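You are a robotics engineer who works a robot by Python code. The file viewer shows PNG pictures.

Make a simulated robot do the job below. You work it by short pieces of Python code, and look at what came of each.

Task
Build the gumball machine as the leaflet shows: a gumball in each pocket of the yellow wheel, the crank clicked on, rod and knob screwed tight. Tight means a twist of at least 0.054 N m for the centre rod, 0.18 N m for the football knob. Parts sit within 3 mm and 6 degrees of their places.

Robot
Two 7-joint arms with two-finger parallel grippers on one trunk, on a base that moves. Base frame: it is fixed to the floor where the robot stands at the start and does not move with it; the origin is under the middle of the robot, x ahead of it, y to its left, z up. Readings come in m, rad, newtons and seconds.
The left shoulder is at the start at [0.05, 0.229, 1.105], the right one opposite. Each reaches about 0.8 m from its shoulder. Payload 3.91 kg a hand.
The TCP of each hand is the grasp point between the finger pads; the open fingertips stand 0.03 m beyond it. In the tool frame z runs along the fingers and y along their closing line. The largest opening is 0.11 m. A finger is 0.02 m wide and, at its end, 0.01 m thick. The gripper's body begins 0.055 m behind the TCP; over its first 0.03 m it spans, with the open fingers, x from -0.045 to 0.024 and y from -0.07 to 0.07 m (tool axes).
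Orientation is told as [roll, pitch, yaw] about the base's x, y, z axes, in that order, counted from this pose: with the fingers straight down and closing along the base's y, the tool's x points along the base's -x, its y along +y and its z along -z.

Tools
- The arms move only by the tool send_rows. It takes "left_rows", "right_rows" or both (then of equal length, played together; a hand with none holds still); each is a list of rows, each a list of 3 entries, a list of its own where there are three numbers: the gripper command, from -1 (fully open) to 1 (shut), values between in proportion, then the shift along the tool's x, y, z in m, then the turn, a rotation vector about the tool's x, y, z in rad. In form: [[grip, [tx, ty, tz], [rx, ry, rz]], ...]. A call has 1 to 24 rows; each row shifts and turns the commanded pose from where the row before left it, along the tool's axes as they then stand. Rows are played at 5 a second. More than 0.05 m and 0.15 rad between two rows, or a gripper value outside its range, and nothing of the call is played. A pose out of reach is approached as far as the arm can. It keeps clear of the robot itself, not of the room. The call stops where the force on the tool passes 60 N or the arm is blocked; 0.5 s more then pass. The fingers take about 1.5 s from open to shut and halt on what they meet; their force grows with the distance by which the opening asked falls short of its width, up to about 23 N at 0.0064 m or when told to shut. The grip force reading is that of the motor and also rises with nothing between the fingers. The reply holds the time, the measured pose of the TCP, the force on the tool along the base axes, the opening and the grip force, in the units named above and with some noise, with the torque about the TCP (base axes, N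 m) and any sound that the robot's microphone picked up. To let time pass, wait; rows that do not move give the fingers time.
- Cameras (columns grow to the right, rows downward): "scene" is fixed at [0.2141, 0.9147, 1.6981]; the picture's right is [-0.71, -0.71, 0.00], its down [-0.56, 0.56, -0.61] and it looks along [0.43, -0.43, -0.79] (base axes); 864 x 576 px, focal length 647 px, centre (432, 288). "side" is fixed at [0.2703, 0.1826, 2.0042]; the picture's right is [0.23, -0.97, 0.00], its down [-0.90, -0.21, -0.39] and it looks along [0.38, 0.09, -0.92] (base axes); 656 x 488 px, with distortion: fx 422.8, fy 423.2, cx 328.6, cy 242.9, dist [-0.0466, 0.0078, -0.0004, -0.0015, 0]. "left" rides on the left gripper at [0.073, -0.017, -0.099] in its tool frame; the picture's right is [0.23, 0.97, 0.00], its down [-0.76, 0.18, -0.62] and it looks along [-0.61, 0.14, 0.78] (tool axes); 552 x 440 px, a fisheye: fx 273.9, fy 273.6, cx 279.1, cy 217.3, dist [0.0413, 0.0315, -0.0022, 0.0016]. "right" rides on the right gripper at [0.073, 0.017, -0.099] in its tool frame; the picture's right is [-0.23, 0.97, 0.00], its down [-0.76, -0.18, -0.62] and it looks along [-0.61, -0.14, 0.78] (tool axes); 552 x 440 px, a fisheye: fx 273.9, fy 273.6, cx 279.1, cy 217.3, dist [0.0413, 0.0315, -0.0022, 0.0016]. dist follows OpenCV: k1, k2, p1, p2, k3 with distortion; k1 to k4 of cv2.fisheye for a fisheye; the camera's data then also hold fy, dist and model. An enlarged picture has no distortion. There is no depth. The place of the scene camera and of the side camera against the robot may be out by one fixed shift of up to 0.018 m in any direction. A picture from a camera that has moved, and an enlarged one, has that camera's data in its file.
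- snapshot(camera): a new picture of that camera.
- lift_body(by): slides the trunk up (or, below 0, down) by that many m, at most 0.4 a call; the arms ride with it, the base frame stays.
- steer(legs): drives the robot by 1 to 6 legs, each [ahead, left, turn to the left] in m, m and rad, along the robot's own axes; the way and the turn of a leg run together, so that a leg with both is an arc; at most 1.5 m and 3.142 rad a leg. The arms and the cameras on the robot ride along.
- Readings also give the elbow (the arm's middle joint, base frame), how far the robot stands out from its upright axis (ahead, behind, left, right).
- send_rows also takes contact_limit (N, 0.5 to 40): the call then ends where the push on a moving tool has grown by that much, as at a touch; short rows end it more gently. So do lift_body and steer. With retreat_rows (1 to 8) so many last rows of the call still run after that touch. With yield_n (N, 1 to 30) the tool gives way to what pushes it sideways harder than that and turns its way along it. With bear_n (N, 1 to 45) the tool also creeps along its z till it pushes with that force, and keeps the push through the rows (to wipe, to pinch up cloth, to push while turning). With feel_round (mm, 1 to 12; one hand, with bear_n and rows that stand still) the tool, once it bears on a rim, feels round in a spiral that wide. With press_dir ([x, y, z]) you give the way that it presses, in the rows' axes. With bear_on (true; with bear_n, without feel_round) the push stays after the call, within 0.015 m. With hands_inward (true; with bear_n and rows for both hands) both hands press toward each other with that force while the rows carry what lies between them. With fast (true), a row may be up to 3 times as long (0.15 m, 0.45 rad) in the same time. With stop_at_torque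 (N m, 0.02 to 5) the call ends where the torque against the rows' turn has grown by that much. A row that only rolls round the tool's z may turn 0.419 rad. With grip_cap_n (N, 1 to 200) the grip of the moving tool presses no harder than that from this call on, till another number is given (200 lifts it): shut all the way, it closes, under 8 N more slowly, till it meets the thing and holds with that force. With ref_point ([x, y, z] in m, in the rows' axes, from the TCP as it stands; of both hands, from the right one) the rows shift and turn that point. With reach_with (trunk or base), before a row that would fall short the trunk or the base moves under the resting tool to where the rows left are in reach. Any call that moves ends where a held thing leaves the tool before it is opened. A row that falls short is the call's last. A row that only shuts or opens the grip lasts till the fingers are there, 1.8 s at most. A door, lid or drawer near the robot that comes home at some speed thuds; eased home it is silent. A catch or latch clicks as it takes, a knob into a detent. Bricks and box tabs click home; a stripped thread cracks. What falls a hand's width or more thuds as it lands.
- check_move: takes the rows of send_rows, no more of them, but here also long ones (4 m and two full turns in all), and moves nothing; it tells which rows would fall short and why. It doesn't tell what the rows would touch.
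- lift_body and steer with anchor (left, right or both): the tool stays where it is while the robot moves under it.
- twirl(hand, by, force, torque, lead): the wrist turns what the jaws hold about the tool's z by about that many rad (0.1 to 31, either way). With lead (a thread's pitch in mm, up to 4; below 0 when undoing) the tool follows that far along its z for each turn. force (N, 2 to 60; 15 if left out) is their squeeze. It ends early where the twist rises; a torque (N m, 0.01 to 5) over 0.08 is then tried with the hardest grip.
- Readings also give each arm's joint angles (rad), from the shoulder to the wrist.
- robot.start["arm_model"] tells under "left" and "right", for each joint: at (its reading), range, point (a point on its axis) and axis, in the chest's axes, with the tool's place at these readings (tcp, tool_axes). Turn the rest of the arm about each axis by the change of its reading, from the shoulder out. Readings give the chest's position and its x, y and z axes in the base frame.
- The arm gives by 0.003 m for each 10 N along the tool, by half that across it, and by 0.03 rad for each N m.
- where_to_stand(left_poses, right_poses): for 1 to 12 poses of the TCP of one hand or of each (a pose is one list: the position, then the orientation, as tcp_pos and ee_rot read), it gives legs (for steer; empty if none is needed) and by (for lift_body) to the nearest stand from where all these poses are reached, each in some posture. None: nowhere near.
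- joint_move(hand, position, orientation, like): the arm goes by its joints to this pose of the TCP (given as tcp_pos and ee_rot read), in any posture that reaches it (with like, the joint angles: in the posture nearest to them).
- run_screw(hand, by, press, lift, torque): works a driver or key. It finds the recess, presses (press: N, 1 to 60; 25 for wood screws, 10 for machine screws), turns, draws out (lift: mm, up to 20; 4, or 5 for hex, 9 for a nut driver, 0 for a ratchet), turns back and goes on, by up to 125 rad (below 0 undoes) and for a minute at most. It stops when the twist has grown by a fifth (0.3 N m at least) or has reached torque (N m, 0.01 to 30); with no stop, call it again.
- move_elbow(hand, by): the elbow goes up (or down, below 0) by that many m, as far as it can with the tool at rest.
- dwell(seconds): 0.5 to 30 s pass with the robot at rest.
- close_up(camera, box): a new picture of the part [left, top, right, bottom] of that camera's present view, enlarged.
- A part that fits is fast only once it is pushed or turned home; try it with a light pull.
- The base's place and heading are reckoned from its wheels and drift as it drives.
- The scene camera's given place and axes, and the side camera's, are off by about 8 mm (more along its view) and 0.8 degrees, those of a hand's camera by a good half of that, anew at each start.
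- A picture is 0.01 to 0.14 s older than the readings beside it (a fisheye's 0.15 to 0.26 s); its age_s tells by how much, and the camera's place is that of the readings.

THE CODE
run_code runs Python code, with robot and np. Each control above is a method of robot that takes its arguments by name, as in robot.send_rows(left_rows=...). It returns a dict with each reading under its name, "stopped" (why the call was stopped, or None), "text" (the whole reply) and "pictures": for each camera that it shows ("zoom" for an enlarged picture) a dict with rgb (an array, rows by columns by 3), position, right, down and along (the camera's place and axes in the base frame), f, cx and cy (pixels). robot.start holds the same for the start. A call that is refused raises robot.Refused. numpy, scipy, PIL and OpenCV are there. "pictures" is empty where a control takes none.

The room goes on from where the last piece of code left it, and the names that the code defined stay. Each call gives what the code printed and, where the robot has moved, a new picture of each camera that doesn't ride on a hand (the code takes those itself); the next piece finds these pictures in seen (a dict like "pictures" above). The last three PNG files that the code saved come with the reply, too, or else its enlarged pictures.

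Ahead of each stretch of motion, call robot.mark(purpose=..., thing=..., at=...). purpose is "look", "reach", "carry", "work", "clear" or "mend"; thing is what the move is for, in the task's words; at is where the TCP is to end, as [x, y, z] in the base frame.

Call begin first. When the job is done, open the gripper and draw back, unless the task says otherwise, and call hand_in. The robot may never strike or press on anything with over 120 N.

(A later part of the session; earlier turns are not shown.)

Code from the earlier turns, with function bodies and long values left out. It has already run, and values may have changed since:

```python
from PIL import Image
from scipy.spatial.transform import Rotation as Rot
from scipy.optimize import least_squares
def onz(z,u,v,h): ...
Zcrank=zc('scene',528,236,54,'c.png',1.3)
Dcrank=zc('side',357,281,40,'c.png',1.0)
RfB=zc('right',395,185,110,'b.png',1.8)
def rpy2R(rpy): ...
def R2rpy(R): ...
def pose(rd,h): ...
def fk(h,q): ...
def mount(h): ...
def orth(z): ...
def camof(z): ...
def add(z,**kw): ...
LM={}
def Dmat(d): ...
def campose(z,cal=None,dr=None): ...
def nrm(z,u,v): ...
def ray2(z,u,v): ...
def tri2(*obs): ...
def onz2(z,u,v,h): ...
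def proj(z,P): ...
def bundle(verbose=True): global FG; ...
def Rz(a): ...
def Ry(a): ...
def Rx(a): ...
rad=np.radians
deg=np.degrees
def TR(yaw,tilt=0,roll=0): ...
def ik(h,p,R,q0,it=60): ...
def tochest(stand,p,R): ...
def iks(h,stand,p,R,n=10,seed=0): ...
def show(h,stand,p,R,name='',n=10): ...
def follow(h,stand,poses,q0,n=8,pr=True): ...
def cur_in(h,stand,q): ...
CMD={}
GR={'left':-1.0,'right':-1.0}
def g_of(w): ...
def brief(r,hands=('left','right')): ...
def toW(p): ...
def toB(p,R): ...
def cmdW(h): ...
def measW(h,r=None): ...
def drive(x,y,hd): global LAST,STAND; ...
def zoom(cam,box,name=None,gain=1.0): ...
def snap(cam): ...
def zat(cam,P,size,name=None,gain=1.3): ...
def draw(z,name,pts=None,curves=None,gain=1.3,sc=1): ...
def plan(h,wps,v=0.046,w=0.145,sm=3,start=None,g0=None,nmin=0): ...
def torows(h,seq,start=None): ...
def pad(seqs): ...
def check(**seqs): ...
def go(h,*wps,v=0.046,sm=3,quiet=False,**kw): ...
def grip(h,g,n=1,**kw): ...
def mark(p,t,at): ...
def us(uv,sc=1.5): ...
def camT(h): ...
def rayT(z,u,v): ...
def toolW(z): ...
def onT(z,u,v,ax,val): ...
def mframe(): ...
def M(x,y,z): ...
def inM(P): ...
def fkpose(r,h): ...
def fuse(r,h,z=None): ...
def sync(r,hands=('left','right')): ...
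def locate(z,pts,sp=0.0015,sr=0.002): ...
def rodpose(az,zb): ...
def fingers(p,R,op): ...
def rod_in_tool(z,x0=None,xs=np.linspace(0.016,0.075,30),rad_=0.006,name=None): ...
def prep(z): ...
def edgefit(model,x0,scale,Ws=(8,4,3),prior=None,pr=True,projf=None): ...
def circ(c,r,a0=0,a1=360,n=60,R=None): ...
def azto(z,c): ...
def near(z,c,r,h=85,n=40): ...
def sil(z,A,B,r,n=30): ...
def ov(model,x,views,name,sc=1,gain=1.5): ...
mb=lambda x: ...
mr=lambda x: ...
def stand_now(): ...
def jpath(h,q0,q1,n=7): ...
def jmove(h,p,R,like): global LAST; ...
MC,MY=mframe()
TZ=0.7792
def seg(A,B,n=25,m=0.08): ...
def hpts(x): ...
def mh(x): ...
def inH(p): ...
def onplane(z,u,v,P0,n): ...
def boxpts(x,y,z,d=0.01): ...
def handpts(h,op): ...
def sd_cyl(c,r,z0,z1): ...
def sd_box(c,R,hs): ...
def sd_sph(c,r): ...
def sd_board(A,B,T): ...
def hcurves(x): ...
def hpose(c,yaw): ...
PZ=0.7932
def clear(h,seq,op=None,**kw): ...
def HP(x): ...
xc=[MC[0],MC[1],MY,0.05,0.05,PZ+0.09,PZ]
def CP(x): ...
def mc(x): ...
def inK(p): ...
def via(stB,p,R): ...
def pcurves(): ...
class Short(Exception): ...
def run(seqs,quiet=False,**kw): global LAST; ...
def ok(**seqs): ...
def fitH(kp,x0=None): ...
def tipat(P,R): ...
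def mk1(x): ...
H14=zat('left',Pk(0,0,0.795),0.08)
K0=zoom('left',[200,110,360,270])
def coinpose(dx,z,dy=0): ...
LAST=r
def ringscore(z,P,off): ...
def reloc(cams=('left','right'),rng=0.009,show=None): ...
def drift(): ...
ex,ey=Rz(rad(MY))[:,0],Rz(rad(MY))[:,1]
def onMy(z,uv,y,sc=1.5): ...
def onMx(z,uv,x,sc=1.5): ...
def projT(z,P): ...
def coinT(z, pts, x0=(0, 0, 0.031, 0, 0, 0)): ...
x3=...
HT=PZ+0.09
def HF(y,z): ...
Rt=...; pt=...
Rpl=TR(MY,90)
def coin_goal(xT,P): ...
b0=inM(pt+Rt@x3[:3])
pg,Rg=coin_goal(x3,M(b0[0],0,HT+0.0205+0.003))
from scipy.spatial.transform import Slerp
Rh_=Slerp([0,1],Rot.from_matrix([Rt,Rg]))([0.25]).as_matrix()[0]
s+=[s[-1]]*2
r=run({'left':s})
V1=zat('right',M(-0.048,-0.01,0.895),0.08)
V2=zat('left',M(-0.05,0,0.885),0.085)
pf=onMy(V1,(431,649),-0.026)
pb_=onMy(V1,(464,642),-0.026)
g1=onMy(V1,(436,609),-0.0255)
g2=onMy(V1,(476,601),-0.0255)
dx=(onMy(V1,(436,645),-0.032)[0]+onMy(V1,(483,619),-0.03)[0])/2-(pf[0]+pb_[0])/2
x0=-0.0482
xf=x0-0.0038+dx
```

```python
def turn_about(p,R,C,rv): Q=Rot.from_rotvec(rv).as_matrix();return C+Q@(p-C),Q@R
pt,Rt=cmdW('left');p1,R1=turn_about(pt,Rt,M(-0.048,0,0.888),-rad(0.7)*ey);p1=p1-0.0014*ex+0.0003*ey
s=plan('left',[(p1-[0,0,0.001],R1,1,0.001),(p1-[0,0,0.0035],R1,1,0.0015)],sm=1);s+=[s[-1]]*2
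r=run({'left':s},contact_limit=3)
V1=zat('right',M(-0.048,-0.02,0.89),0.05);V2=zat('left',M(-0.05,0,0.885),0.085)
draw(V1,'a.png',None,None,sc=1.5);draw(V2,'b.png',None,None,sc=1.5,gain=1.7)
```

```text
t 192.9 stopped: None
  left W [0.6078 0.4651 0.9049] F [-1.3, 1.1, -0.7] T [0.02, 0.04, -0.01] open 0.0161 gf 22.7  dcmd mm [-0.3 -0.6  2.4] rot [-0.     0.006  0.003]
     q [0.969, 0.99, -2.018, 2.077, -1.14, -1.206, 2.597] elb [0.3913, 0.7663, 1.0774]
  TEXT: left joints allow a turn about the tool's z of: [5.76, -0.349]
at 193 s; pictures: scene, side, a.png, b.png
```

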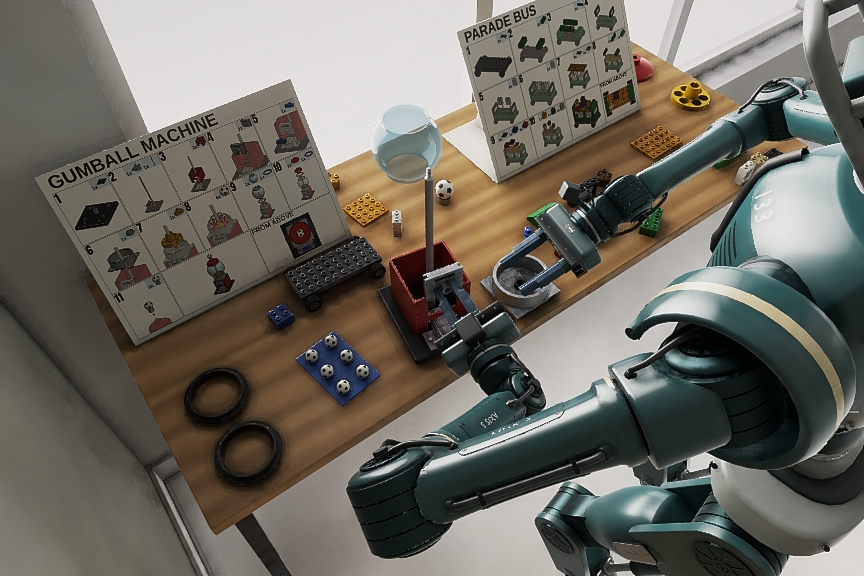

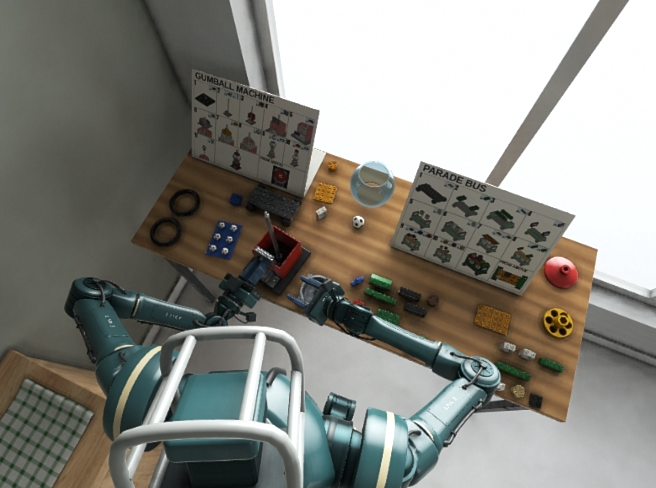

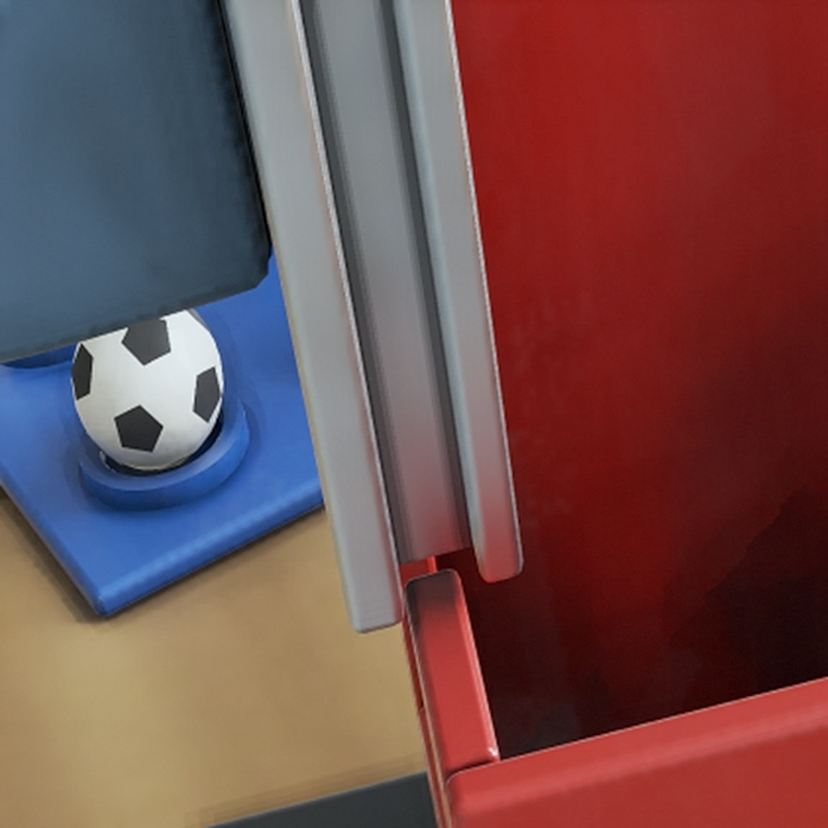

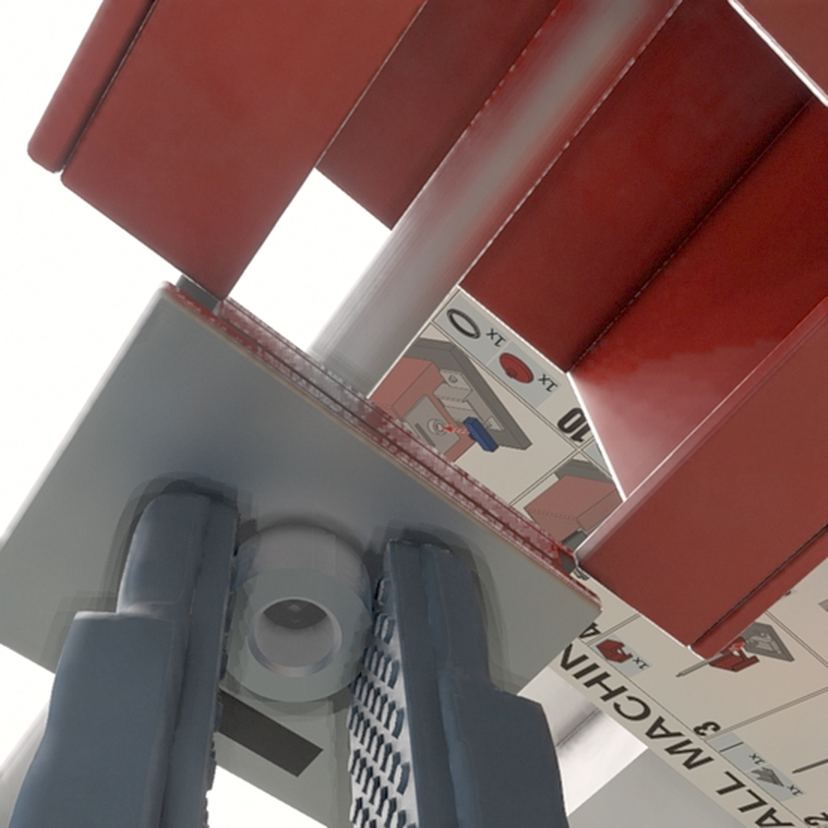

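```python
pf=onMy(V1,(406,582),-0.026);pb_=onMy(V1,(458,570),-0.026);print('post',pf,pb_)
fl=[onMy(V1,(402,622),-0.032),onMy(V1,(481,583),-0.03)];print(fl,onMy(V1,(399,563),-0.0255),onMy(V1,(471,547),-0.0255))
dx=(fl[0][0]+fl[1][0])/2-(pf[0]+pb_[0])/2;print('dx',dx)
x0=-0.0485
A1_,A2_=onMx(V2,(224,300),x0),onMx(V2,(580,565),x0);print('posts',A1_,A2_,onMx(V2,(428,0),x0),onMx(V2,(828,308),x0),'outer',onMx(V2,(25,153),x0),onMx(V2,(711,662),x0))
xf=x0-0.0038+dx
B1_,B2_=onMx(V2,(161,291),xf),onMx(V2,(602,610),xf);print('plate',B1_,B2_,'side',onMx(V2,(0,549),xf),onMx(V2,(517,695),xf),'boss',onMx(V2,(295,637),xf-0.011))
print('dy',(B1_[1]+B2_[1]-A1_[1]-A2_[1])/2)
```

```text
post [-0.0499 -0.026   0.8844] [-0.0462 -0.026   0.8843]
[array([-0.0507, -0.032 ,  0.8858]), array([-0.045 , -0.03  ,  0.8857])] [-0.0501 -0.0255  0.8856] [-0.0451 -0.0255  0.8853]
dx 0.00021951365368198805
posts [-0.0485 -0.0255  0.8826] [-0.0485  0.0268  0.8825] [-0.0485 -0.0254  0.8498] [-0.0485  0.0259  0.8453] outer [-0.0485 -0.0489  0.8827] [-0.0485  0.0504  0.8824]
plate [-0.0521 -0.0316  0.8847] [-0.0521  0.0314  0.8843] side [-0.0521 -0.0313  0.9208] [-0.0521  0.0318  0.8997] boss [-0.0631 -0.0003  0.9041]
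dy -0.0007290578943193477
at 193 s; pictures: none, as the robot has not moved
```

```python
pt,Rt=cmdW('left');p1=pt+0.0004*ey
mark('carry','coin plate',p1-[0,0,0.051])
s=plan('left',[(p1-[0,0,0.0005],Rt,1,0.0006),(p1-[0,0,0.008],Rt,1,0.001)],sm=1);s+=[s[-1]]*2
r=run({'left':s},contact_limit=3)
V1=zat('right',M(-0.048,-0.02,0.885),0.06);V2=zat('left',M(-0.05,0,0.88),0.085)
draw(V1,'a.png',None,None);draw(V2,'b.png',None,None,sc=1.5,gain=1.7)
```

```text
t 195.3 stopped: None
  left W [0.6078 0.466  0.8978] F [-0.3, -0.2, -0.9] T [0.04, 0.05, 0.0] open 0.0161 gf 23.0  dcmd mm [-0.5 -0.1  3.3] rot [-0.003  0.006  0.001]
     q [0.951, 0.979, -2.018, 2.049, -1.157, -1.211, 2.615] elb [0.393, 0.767, 1.0741]
  TEXT: left joints allow a turn about the tool's z of: [5.76, -0.349]
at 195 s; pictures: scene, side, a.png, b.png
```

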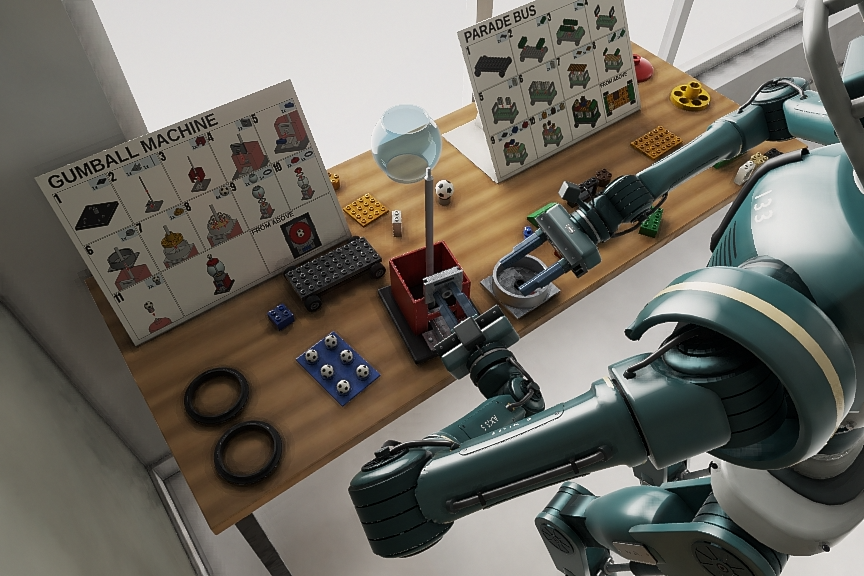

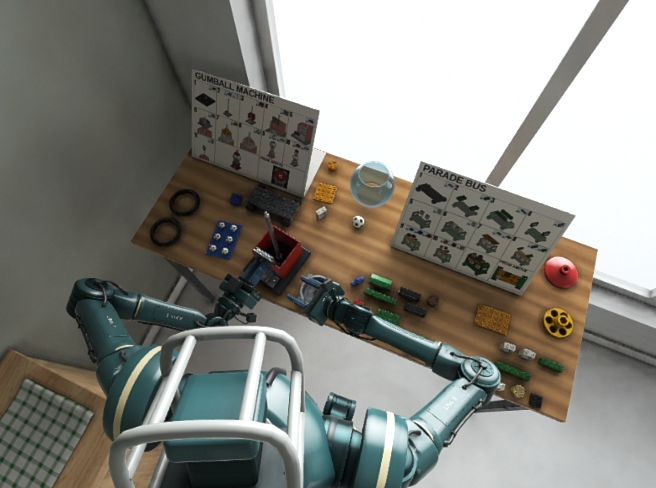

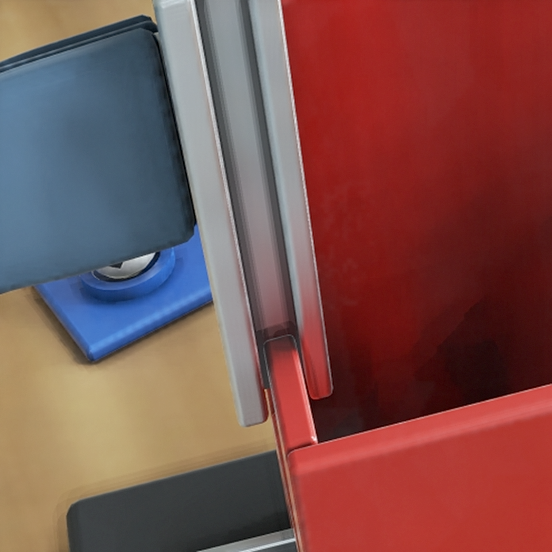

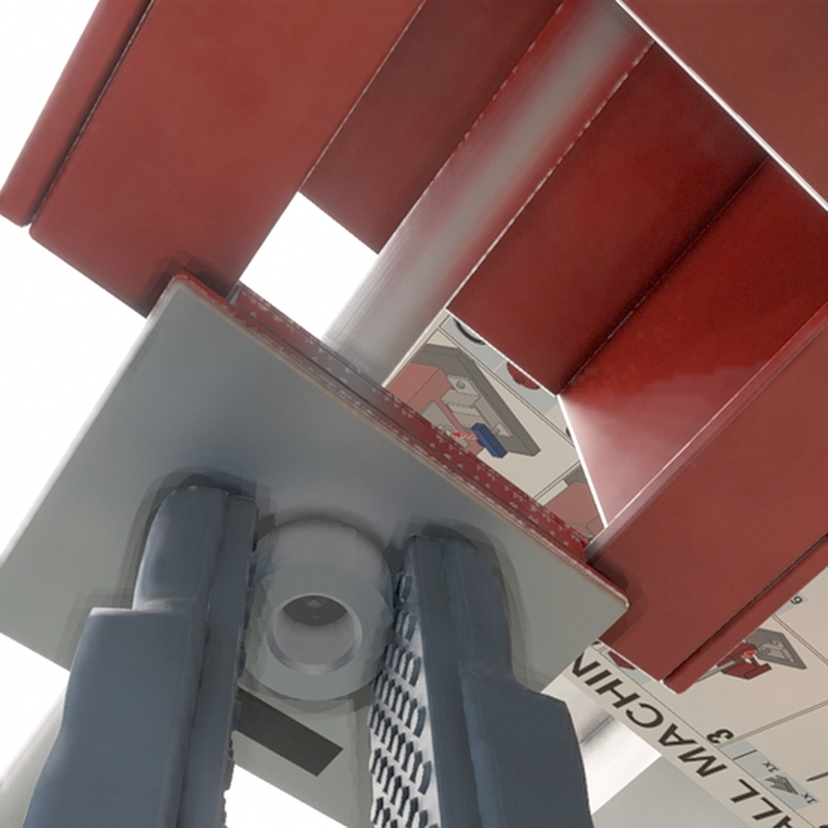

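```python
pt,Rt=cmdW('left')
r=go('left',(pt-[0,0,0.012],Rt,1,0.002),(pt-[0,0,0.04],Rt,1,0.0035),(pt-[0,0,0.049],Rt,1,0.0015),sm=1,contact_limit=5);sync(r,['left'])
print(cmdW('left')[0])
V1=zat('right',M(-0.048,-0.01,0.87),0.11,'a.png');V4=zat('scene',M(-0.02,0,0.85),0.2);draw(V4,'b.png',None,hcurves(xc));V2=zat('left',M(-0.05,0,0.85),0.11,'c.png',1.8)
```

```text
t 199.5 stopped: stopped in row 19 (left hand): the force on the tool changed by as much as was asked; the commanded pose now lies on the row's line, as far along as the tool got
  left W [0.6074 0.466  0.8534] F [0.2, 0.7, 0.4] T [0.02, -0.04, 0.0] open 0.0161 gf 23.4  dcmd mm [-0.9 -0.1  7.9] rot [-0.002  0.001 -0.001]
     q [0.888, 0.899, -2.035, 1.902, -1.211, -1.251, 2.695] elb [0.3997, 0.7451, 1.0494]
  TEXT: left joints allow a turn about the tool's z of: [5.76, -0.349] | stopped in row 19 (left hand): the force on the tool changed by as much as was asked; the commanded pose now lies on the row's line, as far along as the tool got
[0.6077 0.466  0.8533]
at 200 s; pictures: scene, side, a.png, b.png, c.png
```

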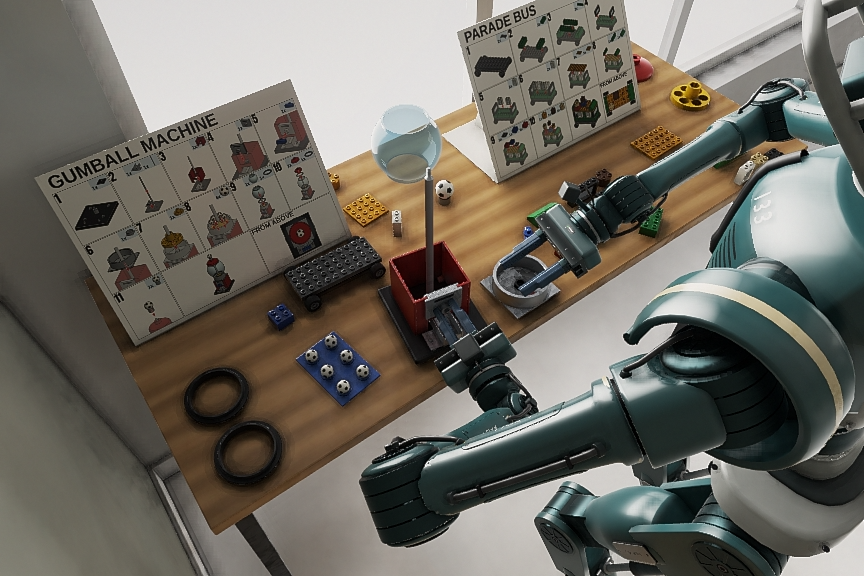

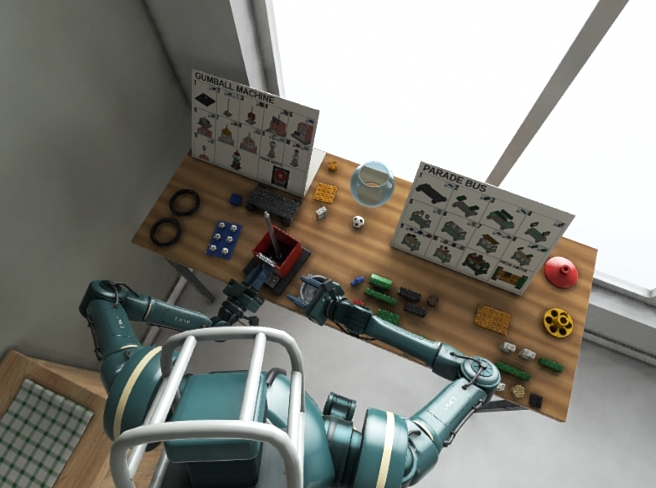

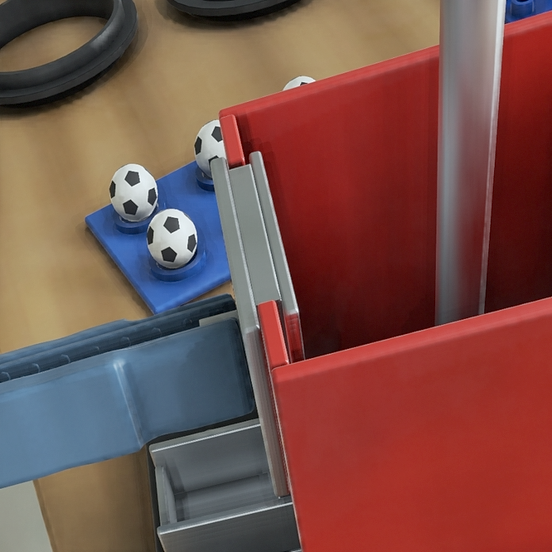

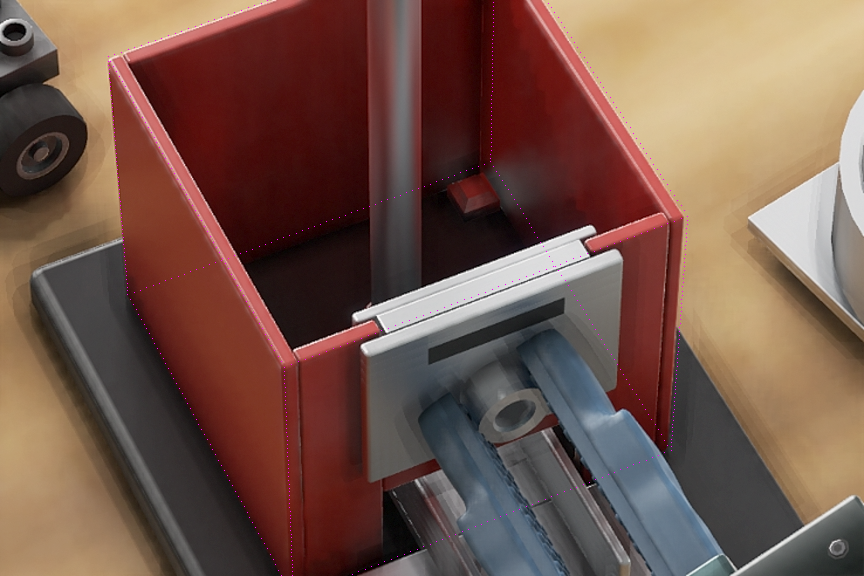

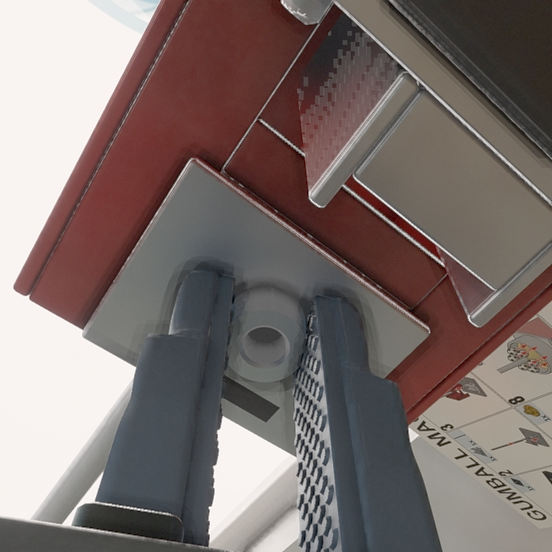

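```python
pt,Rt=cmdW('left');bossL=inM(pt+Rt@x3[:3]);print('boss (left frame, at the face)',bossL);boss_ref=(pt.copy(),Rt.copy())
peg=tri2((Zcrank,448,191),(Dcrank,337,219),(RfB,243,492));print('peg top',peg)
disc=tri2((Zcrank,443,228),(Dcrank,333,233));print('disc top',disc)
e1=tri2((Zcrank,446,385),(Dcrank,243,288));e2=tri2((Zcrank,430,143),(Dcrank,417,197));print('bar ends top',e1,e2,np.linalg.norm(e1[0]-e2[0]))
d=e2[0]-e1[0];cyaw=deg(np.arctan2(d[1],d[0]));print(cyaw)
def mk(x):
    P=CP(x);zb,zd,zp,rd,rp,L,W=x[3:10];o=[]
    for z in(Zcrank,Dcrank): o+=[(z,circ(P(0,0,zd),rd,azto(z,P(0,0,0))+70,azto(z,P(0,0,0))+130,12)),(z,circ(P(0,0,zd),rd,azto(z,P(0,0,0))-130,azto(z,P(0,0,0))+70,40))]
    o+=[(Zcrank,C) for C in sil(Zcrank,P(0,0,zd+0.001),P(0,0,zp-0.002),rp,10)]
    o+=[(Zcrank,seg(P(L,-W,zb),P(L,W,zb),10,.25)),(Zcrank,seg(P(-L,-W,TZ+.0007),P(-L,W,TZ+.0007),10,.25)),(Dcrank,seg(P(-L,W,zb),P(-0.011,W,zb),10,.2)),(Dcrank,seg(P(L,W,zb),P(0.011,W,zb),10,.2)),(Dcrank,seg(P(L,-W,zb),P(L,W,zb),10,.25)),(Dcrank,seg(P(-L,-W,TZ+.0007),P(L,-W,TZ+.0007),20,.1))]
    return o
xq=edgefit(mk,[disc[0][0],disc[0][1],cyaw,e1[0][2],disc[0][2],peg[0][2],0.009,0.004,0.021,0.006],[.001,.001,1]+[.001]*7,Ws=(10,5,3),prior=[.003,.003,5,.002,.002,.0005,.002,.002,.003,.002])
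ov(mk,xq,[Zcrank,Dcrank],'a.png')
Pq=CP(xq)
def inQ(p): return Rz(-rad(xq[2]))@(p-[xq[0],xq[1],0])
for n,uv,z_ in [('slope near',(586,165),TZ),('slope far',(409,18),TZ),('g6 corner',(696,270),TZ),('g6 c2',(783,346),TZ)]: print(n,inQ(onz2(Zcrank,*uv,z_)))
print('hopper corner',inQ(onz2(Dcrank,59,311,0.787)))
print('boss hole',np.linalg.norm(onz2(H14,*us((370,470)),0.8011)-onz2(H14,*us((476,470)),0.8011)),np.linalg.norm(onz2(H14,*us((378,475)),0.8)-onz2(H14,*us((467,475)),0.8)))
```

```text
boss (left frame, at the face) [-0.0508  0.001   0.8546]
peg top (array([0.6705, 0.1902, 0.8036]), [0.0004, 0.0004, 0.0001])
disc top (array([0.6697, 0.1906, 0.7979]), [0.0, 0.0])
bar ends top (array([0.6563, 0.2055, 0.7926]), [0.0, 0.0]) (array([0.6827, 0.176 , 0.7918]), [0.0001, 0.0001]) 0.039548688654053366
-48.14574379900073
fit [  0.6699   0.1905 -48.1472   0.7913   0.7968   0.8036   0.0089   0.0038   0.0206   0.0056] med 0.34 n 204
slope near [ 0.0286 -0.0207  0.7792]
slope far [ 0.0523 -0.0006  0.7792]
g6 corner [ 0.0119 -0.0328  0.7792]
g6 c2 [ 0.0001 -0.0423  0.7792]
hopper corner [-0.0532  0.0145  0.787 ]
boss hole 0.010551678684914403 0.008967852122137883
at 200 s; pictures: a.png
```

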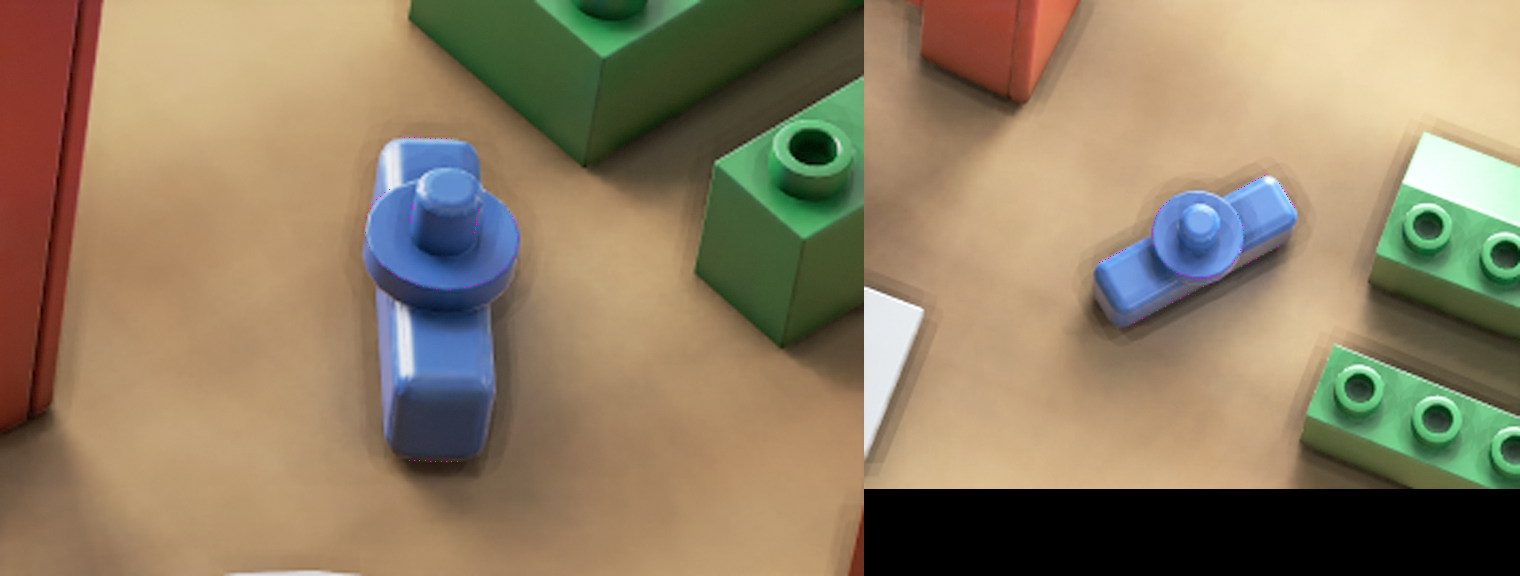

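```python
st=stand_now();qaz=xq[2]+90;Rq=TR(qaz,0,180);qG=Pq(-0.0005,0,TZ+0.0335)
hoAz=-70;hoP=np.array([0.52,0.30,0.96]);zc_=Rz(rad(hoAz))[:,0]
RhoR=TR(hoAz+180,90,180);phoR=hoP+0.0335*zc_;RhoL=TR(hoAz,90,90);phoL=hoP-0.0185*zc_
Rci=TR(MY,90,90)
def crankpose(dx): return M(-0.0648-0.017-0.0185+dx,0.0005,0.854),Rci
Rpr=TR(MY+90,40,180);ppr=tipat(M(-0.048,-0.003,HT+0.008),Rpr)
print('right');follow('right',st,[cmdW('right'),(qG+[0,0,0.04],Rq),(qG,Rq),(qG+[-0.03,0.02,0.1],TR(65,30,180)),(phoR,RhoR),(phoR+0.05*zc_,RhoR),(ppr+[0,0,0.03],Rpr),(ppr,Rpr)],LAST['right_joint angles'])
print('left');follow('left',st,[cmdW('left'),(pt-0.04*Rt[:,2],Rt),(phoL-0.07*zc_,RhoL),(phoL,RhoL),crankpose(-0.04),crankpose(0)],LAST['left_joint angles']);
```

```text
right
0 [ 0.87  0.67 -1.5   1.95 -2.38  0.31  0.18] err 0.0 m 0.48 elbow [ 0.41 -0.11  1.02]
1 [ 1.28  0.43 -1.6   1.44 -1.82  1.39  0.28] err 0.0 m 0.56 elbow [ 0.5  -0.05  1.1 ]
2 [ 1.26  0.39 -1.69  1.37 -1.82  1.28  0.26] err 0.0 m 0.64 elbow [ 0.5  -0.04  1.09]
3 [ 1.25  0.74 -1.52  1.86 -1.82  0.96 -0.05] err 0.0 m 0.65 elbow [ 0.45 -0.13  1.11]
4 [ 0.65  0.67 -1.05  1.68 -0.66  1.12 -1.64] err 0.0 m 0.62 elbow [ 0.38 -0.11  0.99]
5 [ 0.66  0.74 -1.    1.6  -0.6   1.25 -1.68] err 0.0 m 0.76 elbow [ 0.37 -0.13  1.  ]
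6 [ 1.4   0.17 -1.68  1.6  -1.93  0.76  0.28] err 0.0 m 0.57 elbow [0.52 0.03 1.13]
7 [ 1.3   0.17 -1.65  1.56 -2.    0.76  0.25] err 0.0 m 0.57 elbow [0.52 0.03 1.1 ]
left
0 [ 0.74  0.93 -1.85  1.9  -1.27 -1.16  2.66] err 0.0 m 0.34 elbow [0.38 0.76 1.03]
1 [ 0.28  1.01 -1.4   1.97 -1.47 -1.    2.62] err 0.0 m 0.36 elbow [0.3  0.78 1.01]
2 [ 0.75  1.23 -1.64  2.26 -2.29 -0.42  1.49] err 0.0 m 0.25 elbow [0.33 0.81 1.1 ]
3 [ 0.75  0.99 -1.57  2.21 -1.87 -0.29  1.1 ] err 0.0 m 0.25 elbow [0.37 0.77 1.05]
4 [ 0.2   1.05 -1.33  2.01 -1.5  -0.98  0.64] err 0.0 m 0.31 elbow [0.28 0.79 1.02]
5 [ 0.23  0.97 -1.26  1.95 -1.44 -0.88  0.61] err 0.0 m 0.51 elbow [0.3  0.77 1.  ]
at 200 s; pictures: none, as the robot has not moved
```

```python
hoAz=-55;hoP=np.array([0.52,0.33,0.96]);zc_=Rz(rad(hoAz))[:,0]
RhoR=TR(hoAz+180,90,180);phoR=hoP+0.0335*zc_;RhoL=TR(hoAz,90,90);phoL=hoP-0.0185*zc_
sync(LAST);pt,Rt=cmdW('left');pr,Rr=cmdW('right');GR['left']=1.0
mark('clear','coin plate',pt-0.04*Rt[:,2])
r=grip('left',g_of(0.028),quiet=True)
sl=plan('left',[(pt-0.035*Rt[:,2],Rt,g_of(0.028),0.012),(phoL-0.055*zc_,RhoL,g_of(0.026))])
sr=plan('right',[(qG+[-0.01,0.01,0.08],TR(qaz+5,10,180),g_of(0.05)),(qG+[0,0,0.035],Rq,g_of(0.049),0.02)]);sr+=[sr[-1]]*2
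clear('left',sl);clear('right',sr);ok(left=sl,right=sr)
mark('reach','crank',qG)
r=run({'left':sl,'right':sr});sync(r)
def qcurves(x):
    P=CP(x);L,W=0.021,0.006;c=[(L,W),(L,-W),(-L,-W),(-L,W)]
    return [seg(P(*c[i],0.792),P(*c[i-1],0.792),40,0) for i in range(4)]+[circ(P(0,0,0.797),0.009),circ(P(0,0,0.8036),0.003)]
H15=zat('right',Pq(0,0,0.795),0.10);draw(H15,'a.png',LM,qcurves(xq),sc=1.5)
V4=zat('scene',M(-0.02,0,0.85),0.2);draw(V4,'b.png',None,hcurves(xc))
```

```text
left 19 rows; near: {('finger', 'chute'): (0.016, 1), ('finger', 'housing'): (0.007, 0), ('body', 'table'): (0.023, 0)} | ik err 0.0 q [ 0.44  1.24 -1.48  2.39 -1.69 -0.52  0.75]
right 14 rows; near: {} | ik err 0.0 q [ 1.31  0.42 -1.66  1.43 -1.79  1.34  0.28]
19 rows: every row is in reach
t 204.2 stopped: None
  left W [0.4769 0.3908 0.9615] F [-0.2, 0.3, 0.8] T [0.02, 0.0, 0.01] open 0.0264 gf 0.1  dcmd mm [-0.9  0.6  1.5] rot [ 0.     0.003 -0.003]
     q [1.061, 1.183, -2.161, 2.382, -1.595, -0.747, 0.738] elb [0.3556, 0.7955, 1.1135]
  right W [0.6679 0.1887 0.847 ] F [0.8, 0.1, 0.1] T [0.04, 0.01, -0.02] open 0.0493 gf 0.0  dcmd mm [-1.7 -2.1 -0.7] rot [ 0.004 -0.002  0.002]
     q [1.403, 0.407, -1.812, 1.431, -1.686, 1.244, 0.295] elb [0.5004, -0.0546, 1.1336]
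  TEXT: left joints allow a turn about the tool's z of: [3.665, -2.269] | right joints allow a turn about the tool's z of: [2.618, -3.316]
at 204 s; pictures: scene, side, a.png, b.png
```

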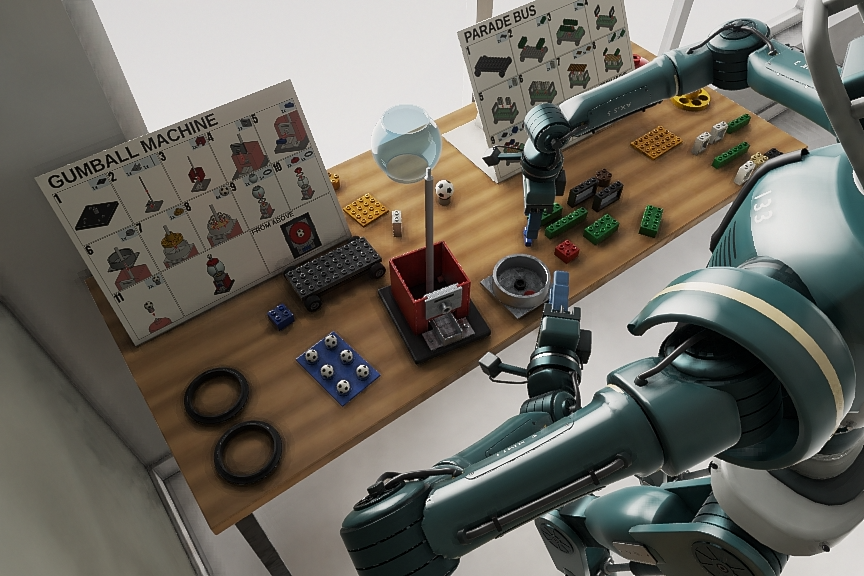

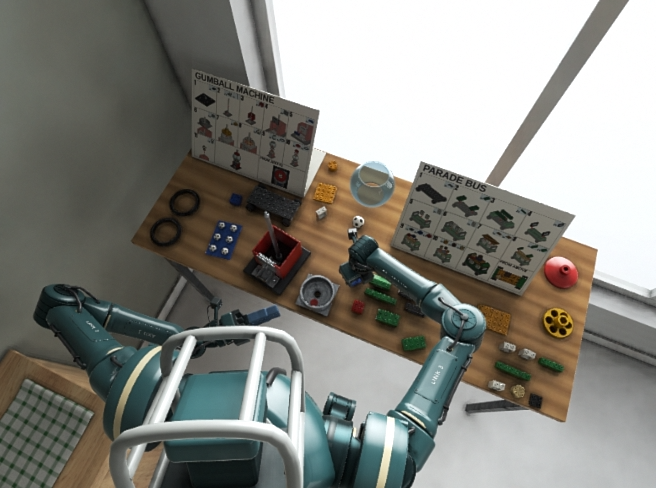

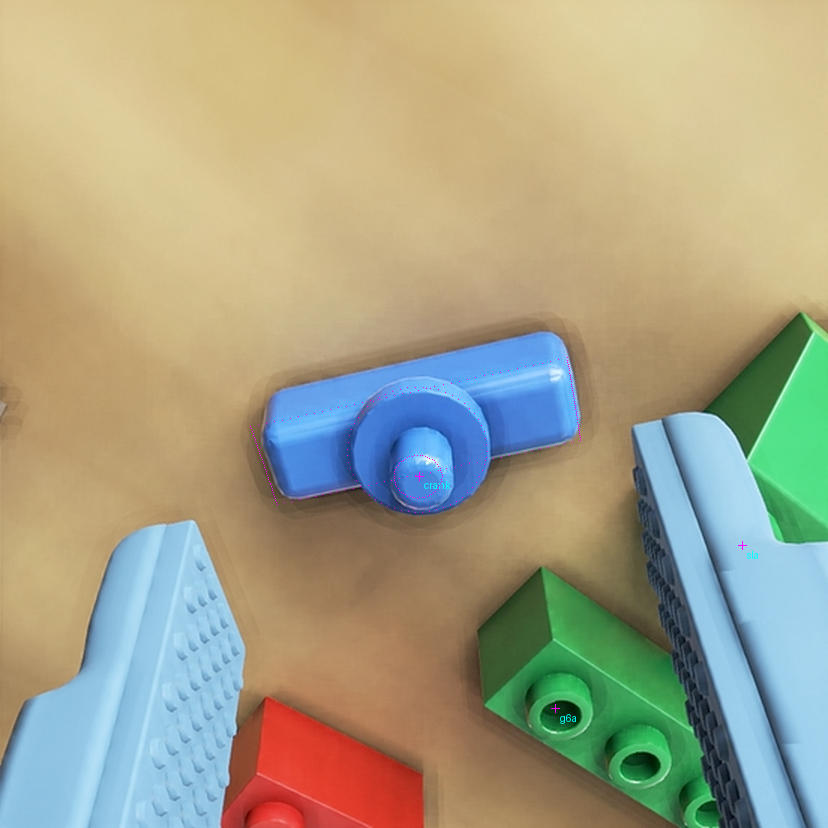

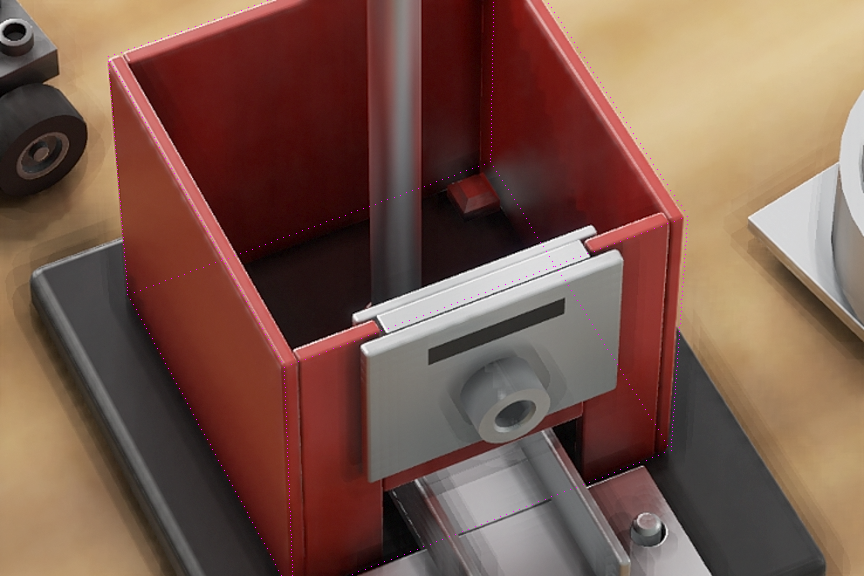

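```python
c_=onz2(H15,*us((421,482)),0.8036);print(c_-Pq(0,0,0.8036))
CMD['right']=toB(*toolW(H15));qG=np.r_[c_[:2],TZ+0.0338]-0.0005*Rz(rad(xq[2]))[:,0]
r=go('right',(qG+[0,0,0.012],Rq,g_of(0.049),0.008),(qG,Rq,g_of(0.048),0.005),sm=1,contact_limit=4)
if r['stopped']: raise Short('touch')
r=grip('right',1.0);sync(r,['right'])
Q0=zoom('right',[200,110,360,270])
sr=plan('right',[(qG+[0,0,0.04],Rq,1,0.018),(qG+[-0.05,0.03,0.11],TR(70,30,180)),(phoR+0.015*zc_,RhoR),(phoR,RhoR,1,0.015)],v=0.035,w=0.13);sr+=[sr[-1]]*2
clear('right',sr,op=0.04);ok(right=sr)
mark('carry','crank',phoR)
r=run({'right':sr});sync(r)
Q1=zoom('right',[200,110,360,270]);Image.fromarray(np.hstack([Q0['rgb'],Q1['rgb']])).save('a.png')
def crank_curves(o,R):
    "o: middle of the flat face; R columns: along the bar, across, along the peg"
    L,W=0.020,0.006;c=[(L,W),(L,-W),(-L,-W),(-L,W)];P=lambda *q:o+R@np.array(q)
    return [seg(P(*c[i],0),P(*c[i-1],0),40,0) for i in range(4)]+[seg(P(*c[i],0.013),P(*c[i-1],0.013),40,0) for i in range(4)]+[circ(P(0,0,0.0175),0.009,R=R),circ(P(0,0,0.0244),0.0035,R=R)]
pr,Rr=cmdW('right');Rcr=np.stack([Rr[:,1],Rr[:,0],-Rr[:,2]],1);ocr=pr+0.0338*Rr[:,2]
Q2=zat('left',ocr,0.08);draw(Q2,'b.png',None,crank_curves(ocr,Rcr),sc=1.5)
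Q3=zat('scene',ocr,0.12);draw(Q3,'c.png',None,crank_curves(ocr,Rcr)+fingers(*cmdW('left'),0.026))
```

```text
[-0.0005 -0.0007  0.    ]
t 206.1 stopped: None
  right W [0.6689 0.1906 0.8147] F [-0.6, -0.2, 0.9] T [0.0, 0.01, -0.03] open 0.0493 gf 0.1  dcmd mm [-0.2  0.5  1.7] rot [-0.002  0.006 -0.005]
     q [1.367, 0.368, -1.857, 1.365, -1.693, 1.189, 0.29] elb [0.5017, -0.0407, 1.1163]
  TEXT: right joints allow a turn about the tool's z of: [2.793, -3.142]
t 207.2 stopped: None
  right W [0.6688 0.1904 0.8146] F [-0.2, 0.0, -0.8] T [-0.01, 0.0, 0.02] open 0.041 gf 23.4  dcmd mm [-0.3  0.3  1.6] rot [-0.003  0.005 -0.005]
     q [1.367, 0.368, -1.857, 1.365, -1.693, 1.189, 0.29] elb [0.5017, -0.0407, 1.1163]
  TEXT: right joints allow a turn about the tool's z of: [2.793, -3.142]
right 24 rows; near: {('finger', 'table'): (0.01, 0)} | ik err 0.0 q [ 0.84  0.47 -1.19  1.42 -0.62  1.36 -1.67]
24 rows: every row is in reach
t 212.0 stopped: None
  right W [0.5392 0.303  0.9578] F [0.5, -1.0, -0.3] T [0.02, -0.01, 0.0] open 0.041 gf 23.2  dcmd mm [-0.1  0.4 -2.2] rot [ 0.002 -0.003  0.005]
     q [0.864, 0.475, -1.239, 1.414, -0.578, 1.349, -1.7] elb [0.433, -0.0695, 1.0061]
  TEXT: right joints allow a turn about the tool's z of: [5.411, -1.571]
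at 212 s; pictures: scene, side, a.png, b.png, c.png
```

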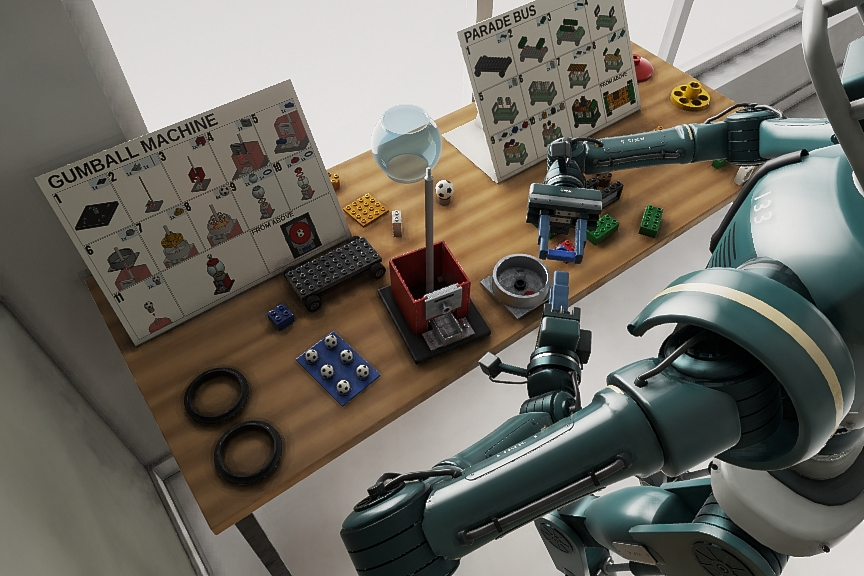

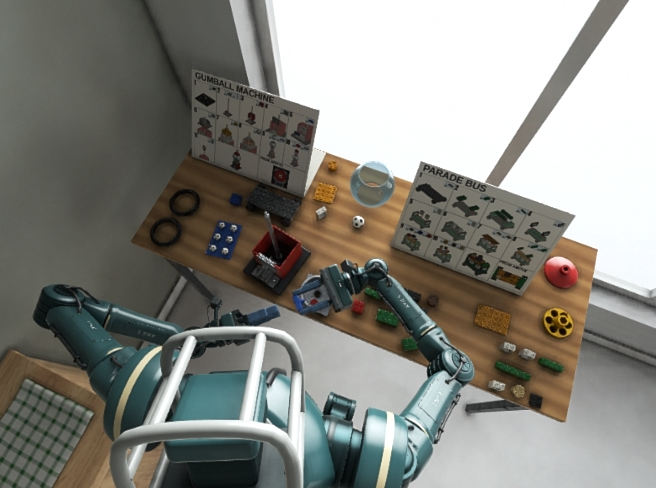

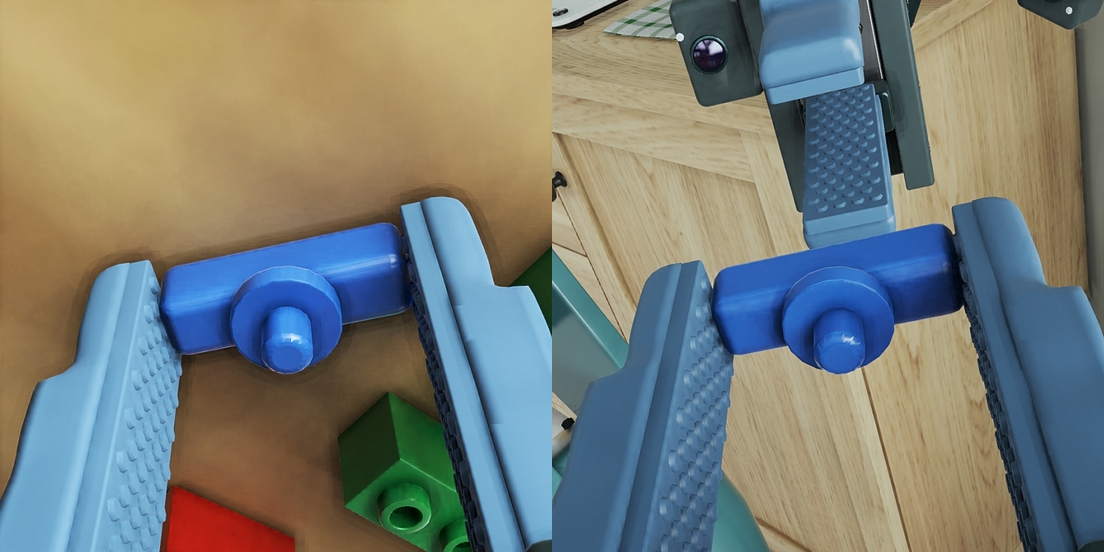

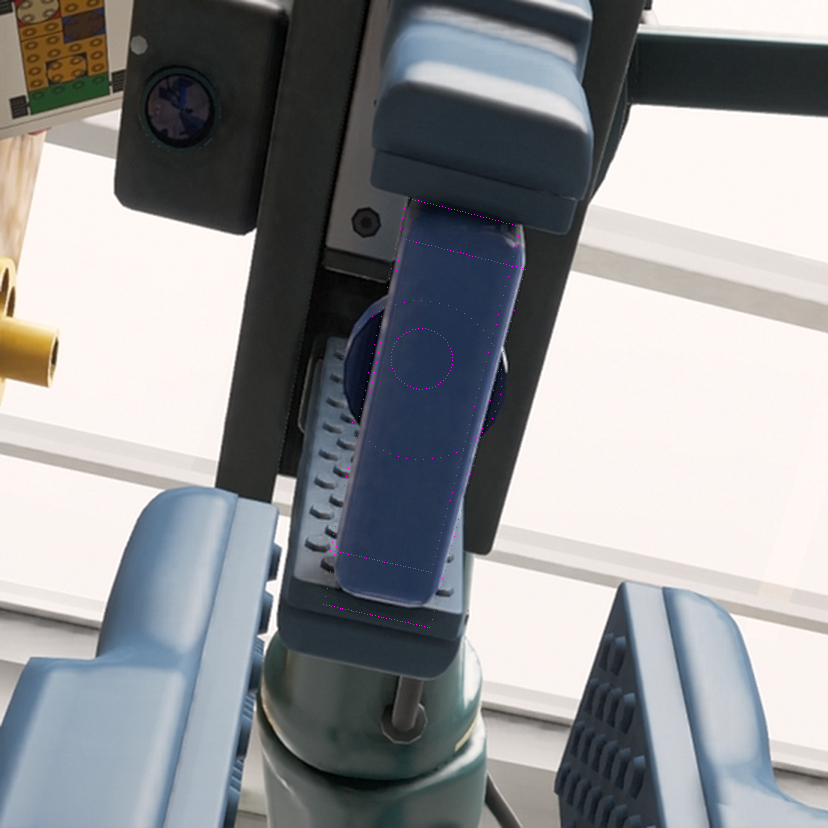

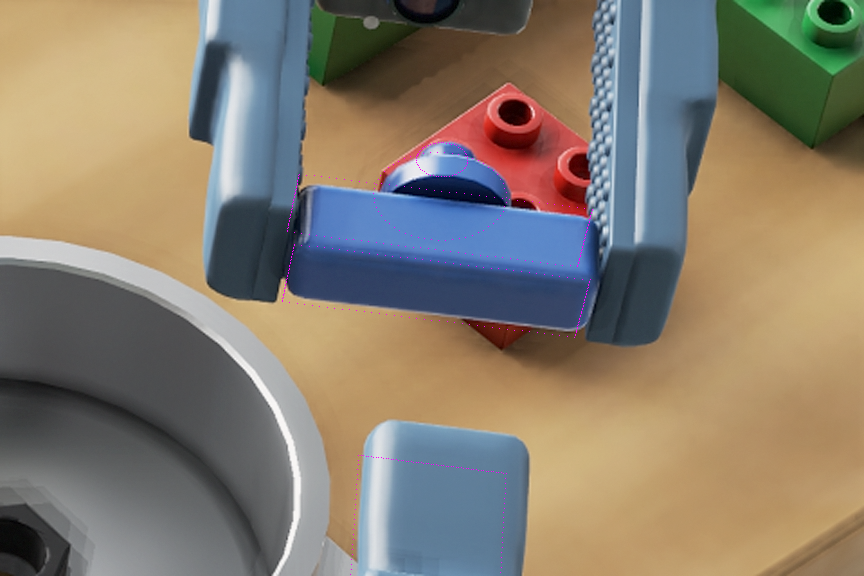

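```python
pl,Rl=cmdW('left');oL=Rl.T@(ocr-pl);print('face in left tool',oL)
# sideways offset from the left picture
a=onT(Q2,*us((362,430)),2,oL[2]);b=onT(Q2,*us((478,448)),2,oL[2]);f=onT(Q2,*us((385,602)),2,oL[2]);print(a,b,f)
tgt=pl+Rl@np.array([oL[0],(a[1]+b[1])/2,oL[2]+0.0125-0.0315])
mark('reach','crank',tgt)
s=plan('left',[(tgt,RhoL,g_of(0.022))],v=0.012);s+=[s[-1]]*2;ok(left=s)
r=run({'left':s});sync(r,['left'])
Q2=zat('left',ocr,0.06);draw(Q2,'a.png',None,None,sc=1.3,gain=1.8)
Q1=zat('right',ocr,0.07);draw(Q1,'b.png',None,crank_curves(ocr,Rcr)+fingers(*cmdW('left'),0.022),sc=1.3,gain=1.6)
Q3=zat('scene',ocr,0.1);draw(Q3,'c.png',None,None)
```

```text
face in left tool [-0.0005 -0.0014  0.0734]
[-0.0012 -0.007   0.0734] [-0.0003  0.005   0.0734] [-0.0198 -0.0007  0.0734]
9 rows: every row is in reach
t 213.9 stopped: None
  left W [0.5096 0.3464 0.9592] F [-0.3, -0.9, -0.6] T [0.04, 0.01, 0.01] open 0.022 gf 0.1  dcmd mm [ 1.3 -0.1 -0.4] rot [ 0.001 -0.002  0.005]
     q [1.08, 0.991, -2.079, 2.323, -1.339, -0.77, 0.59] elb [0.404, 0.7667, 1.0906]
  TEXT: left joints allow a turn about the tool's z of: [3.665, -2.443]
at 214 s; pictures: scene, side, a.png, b.png, c.png
```

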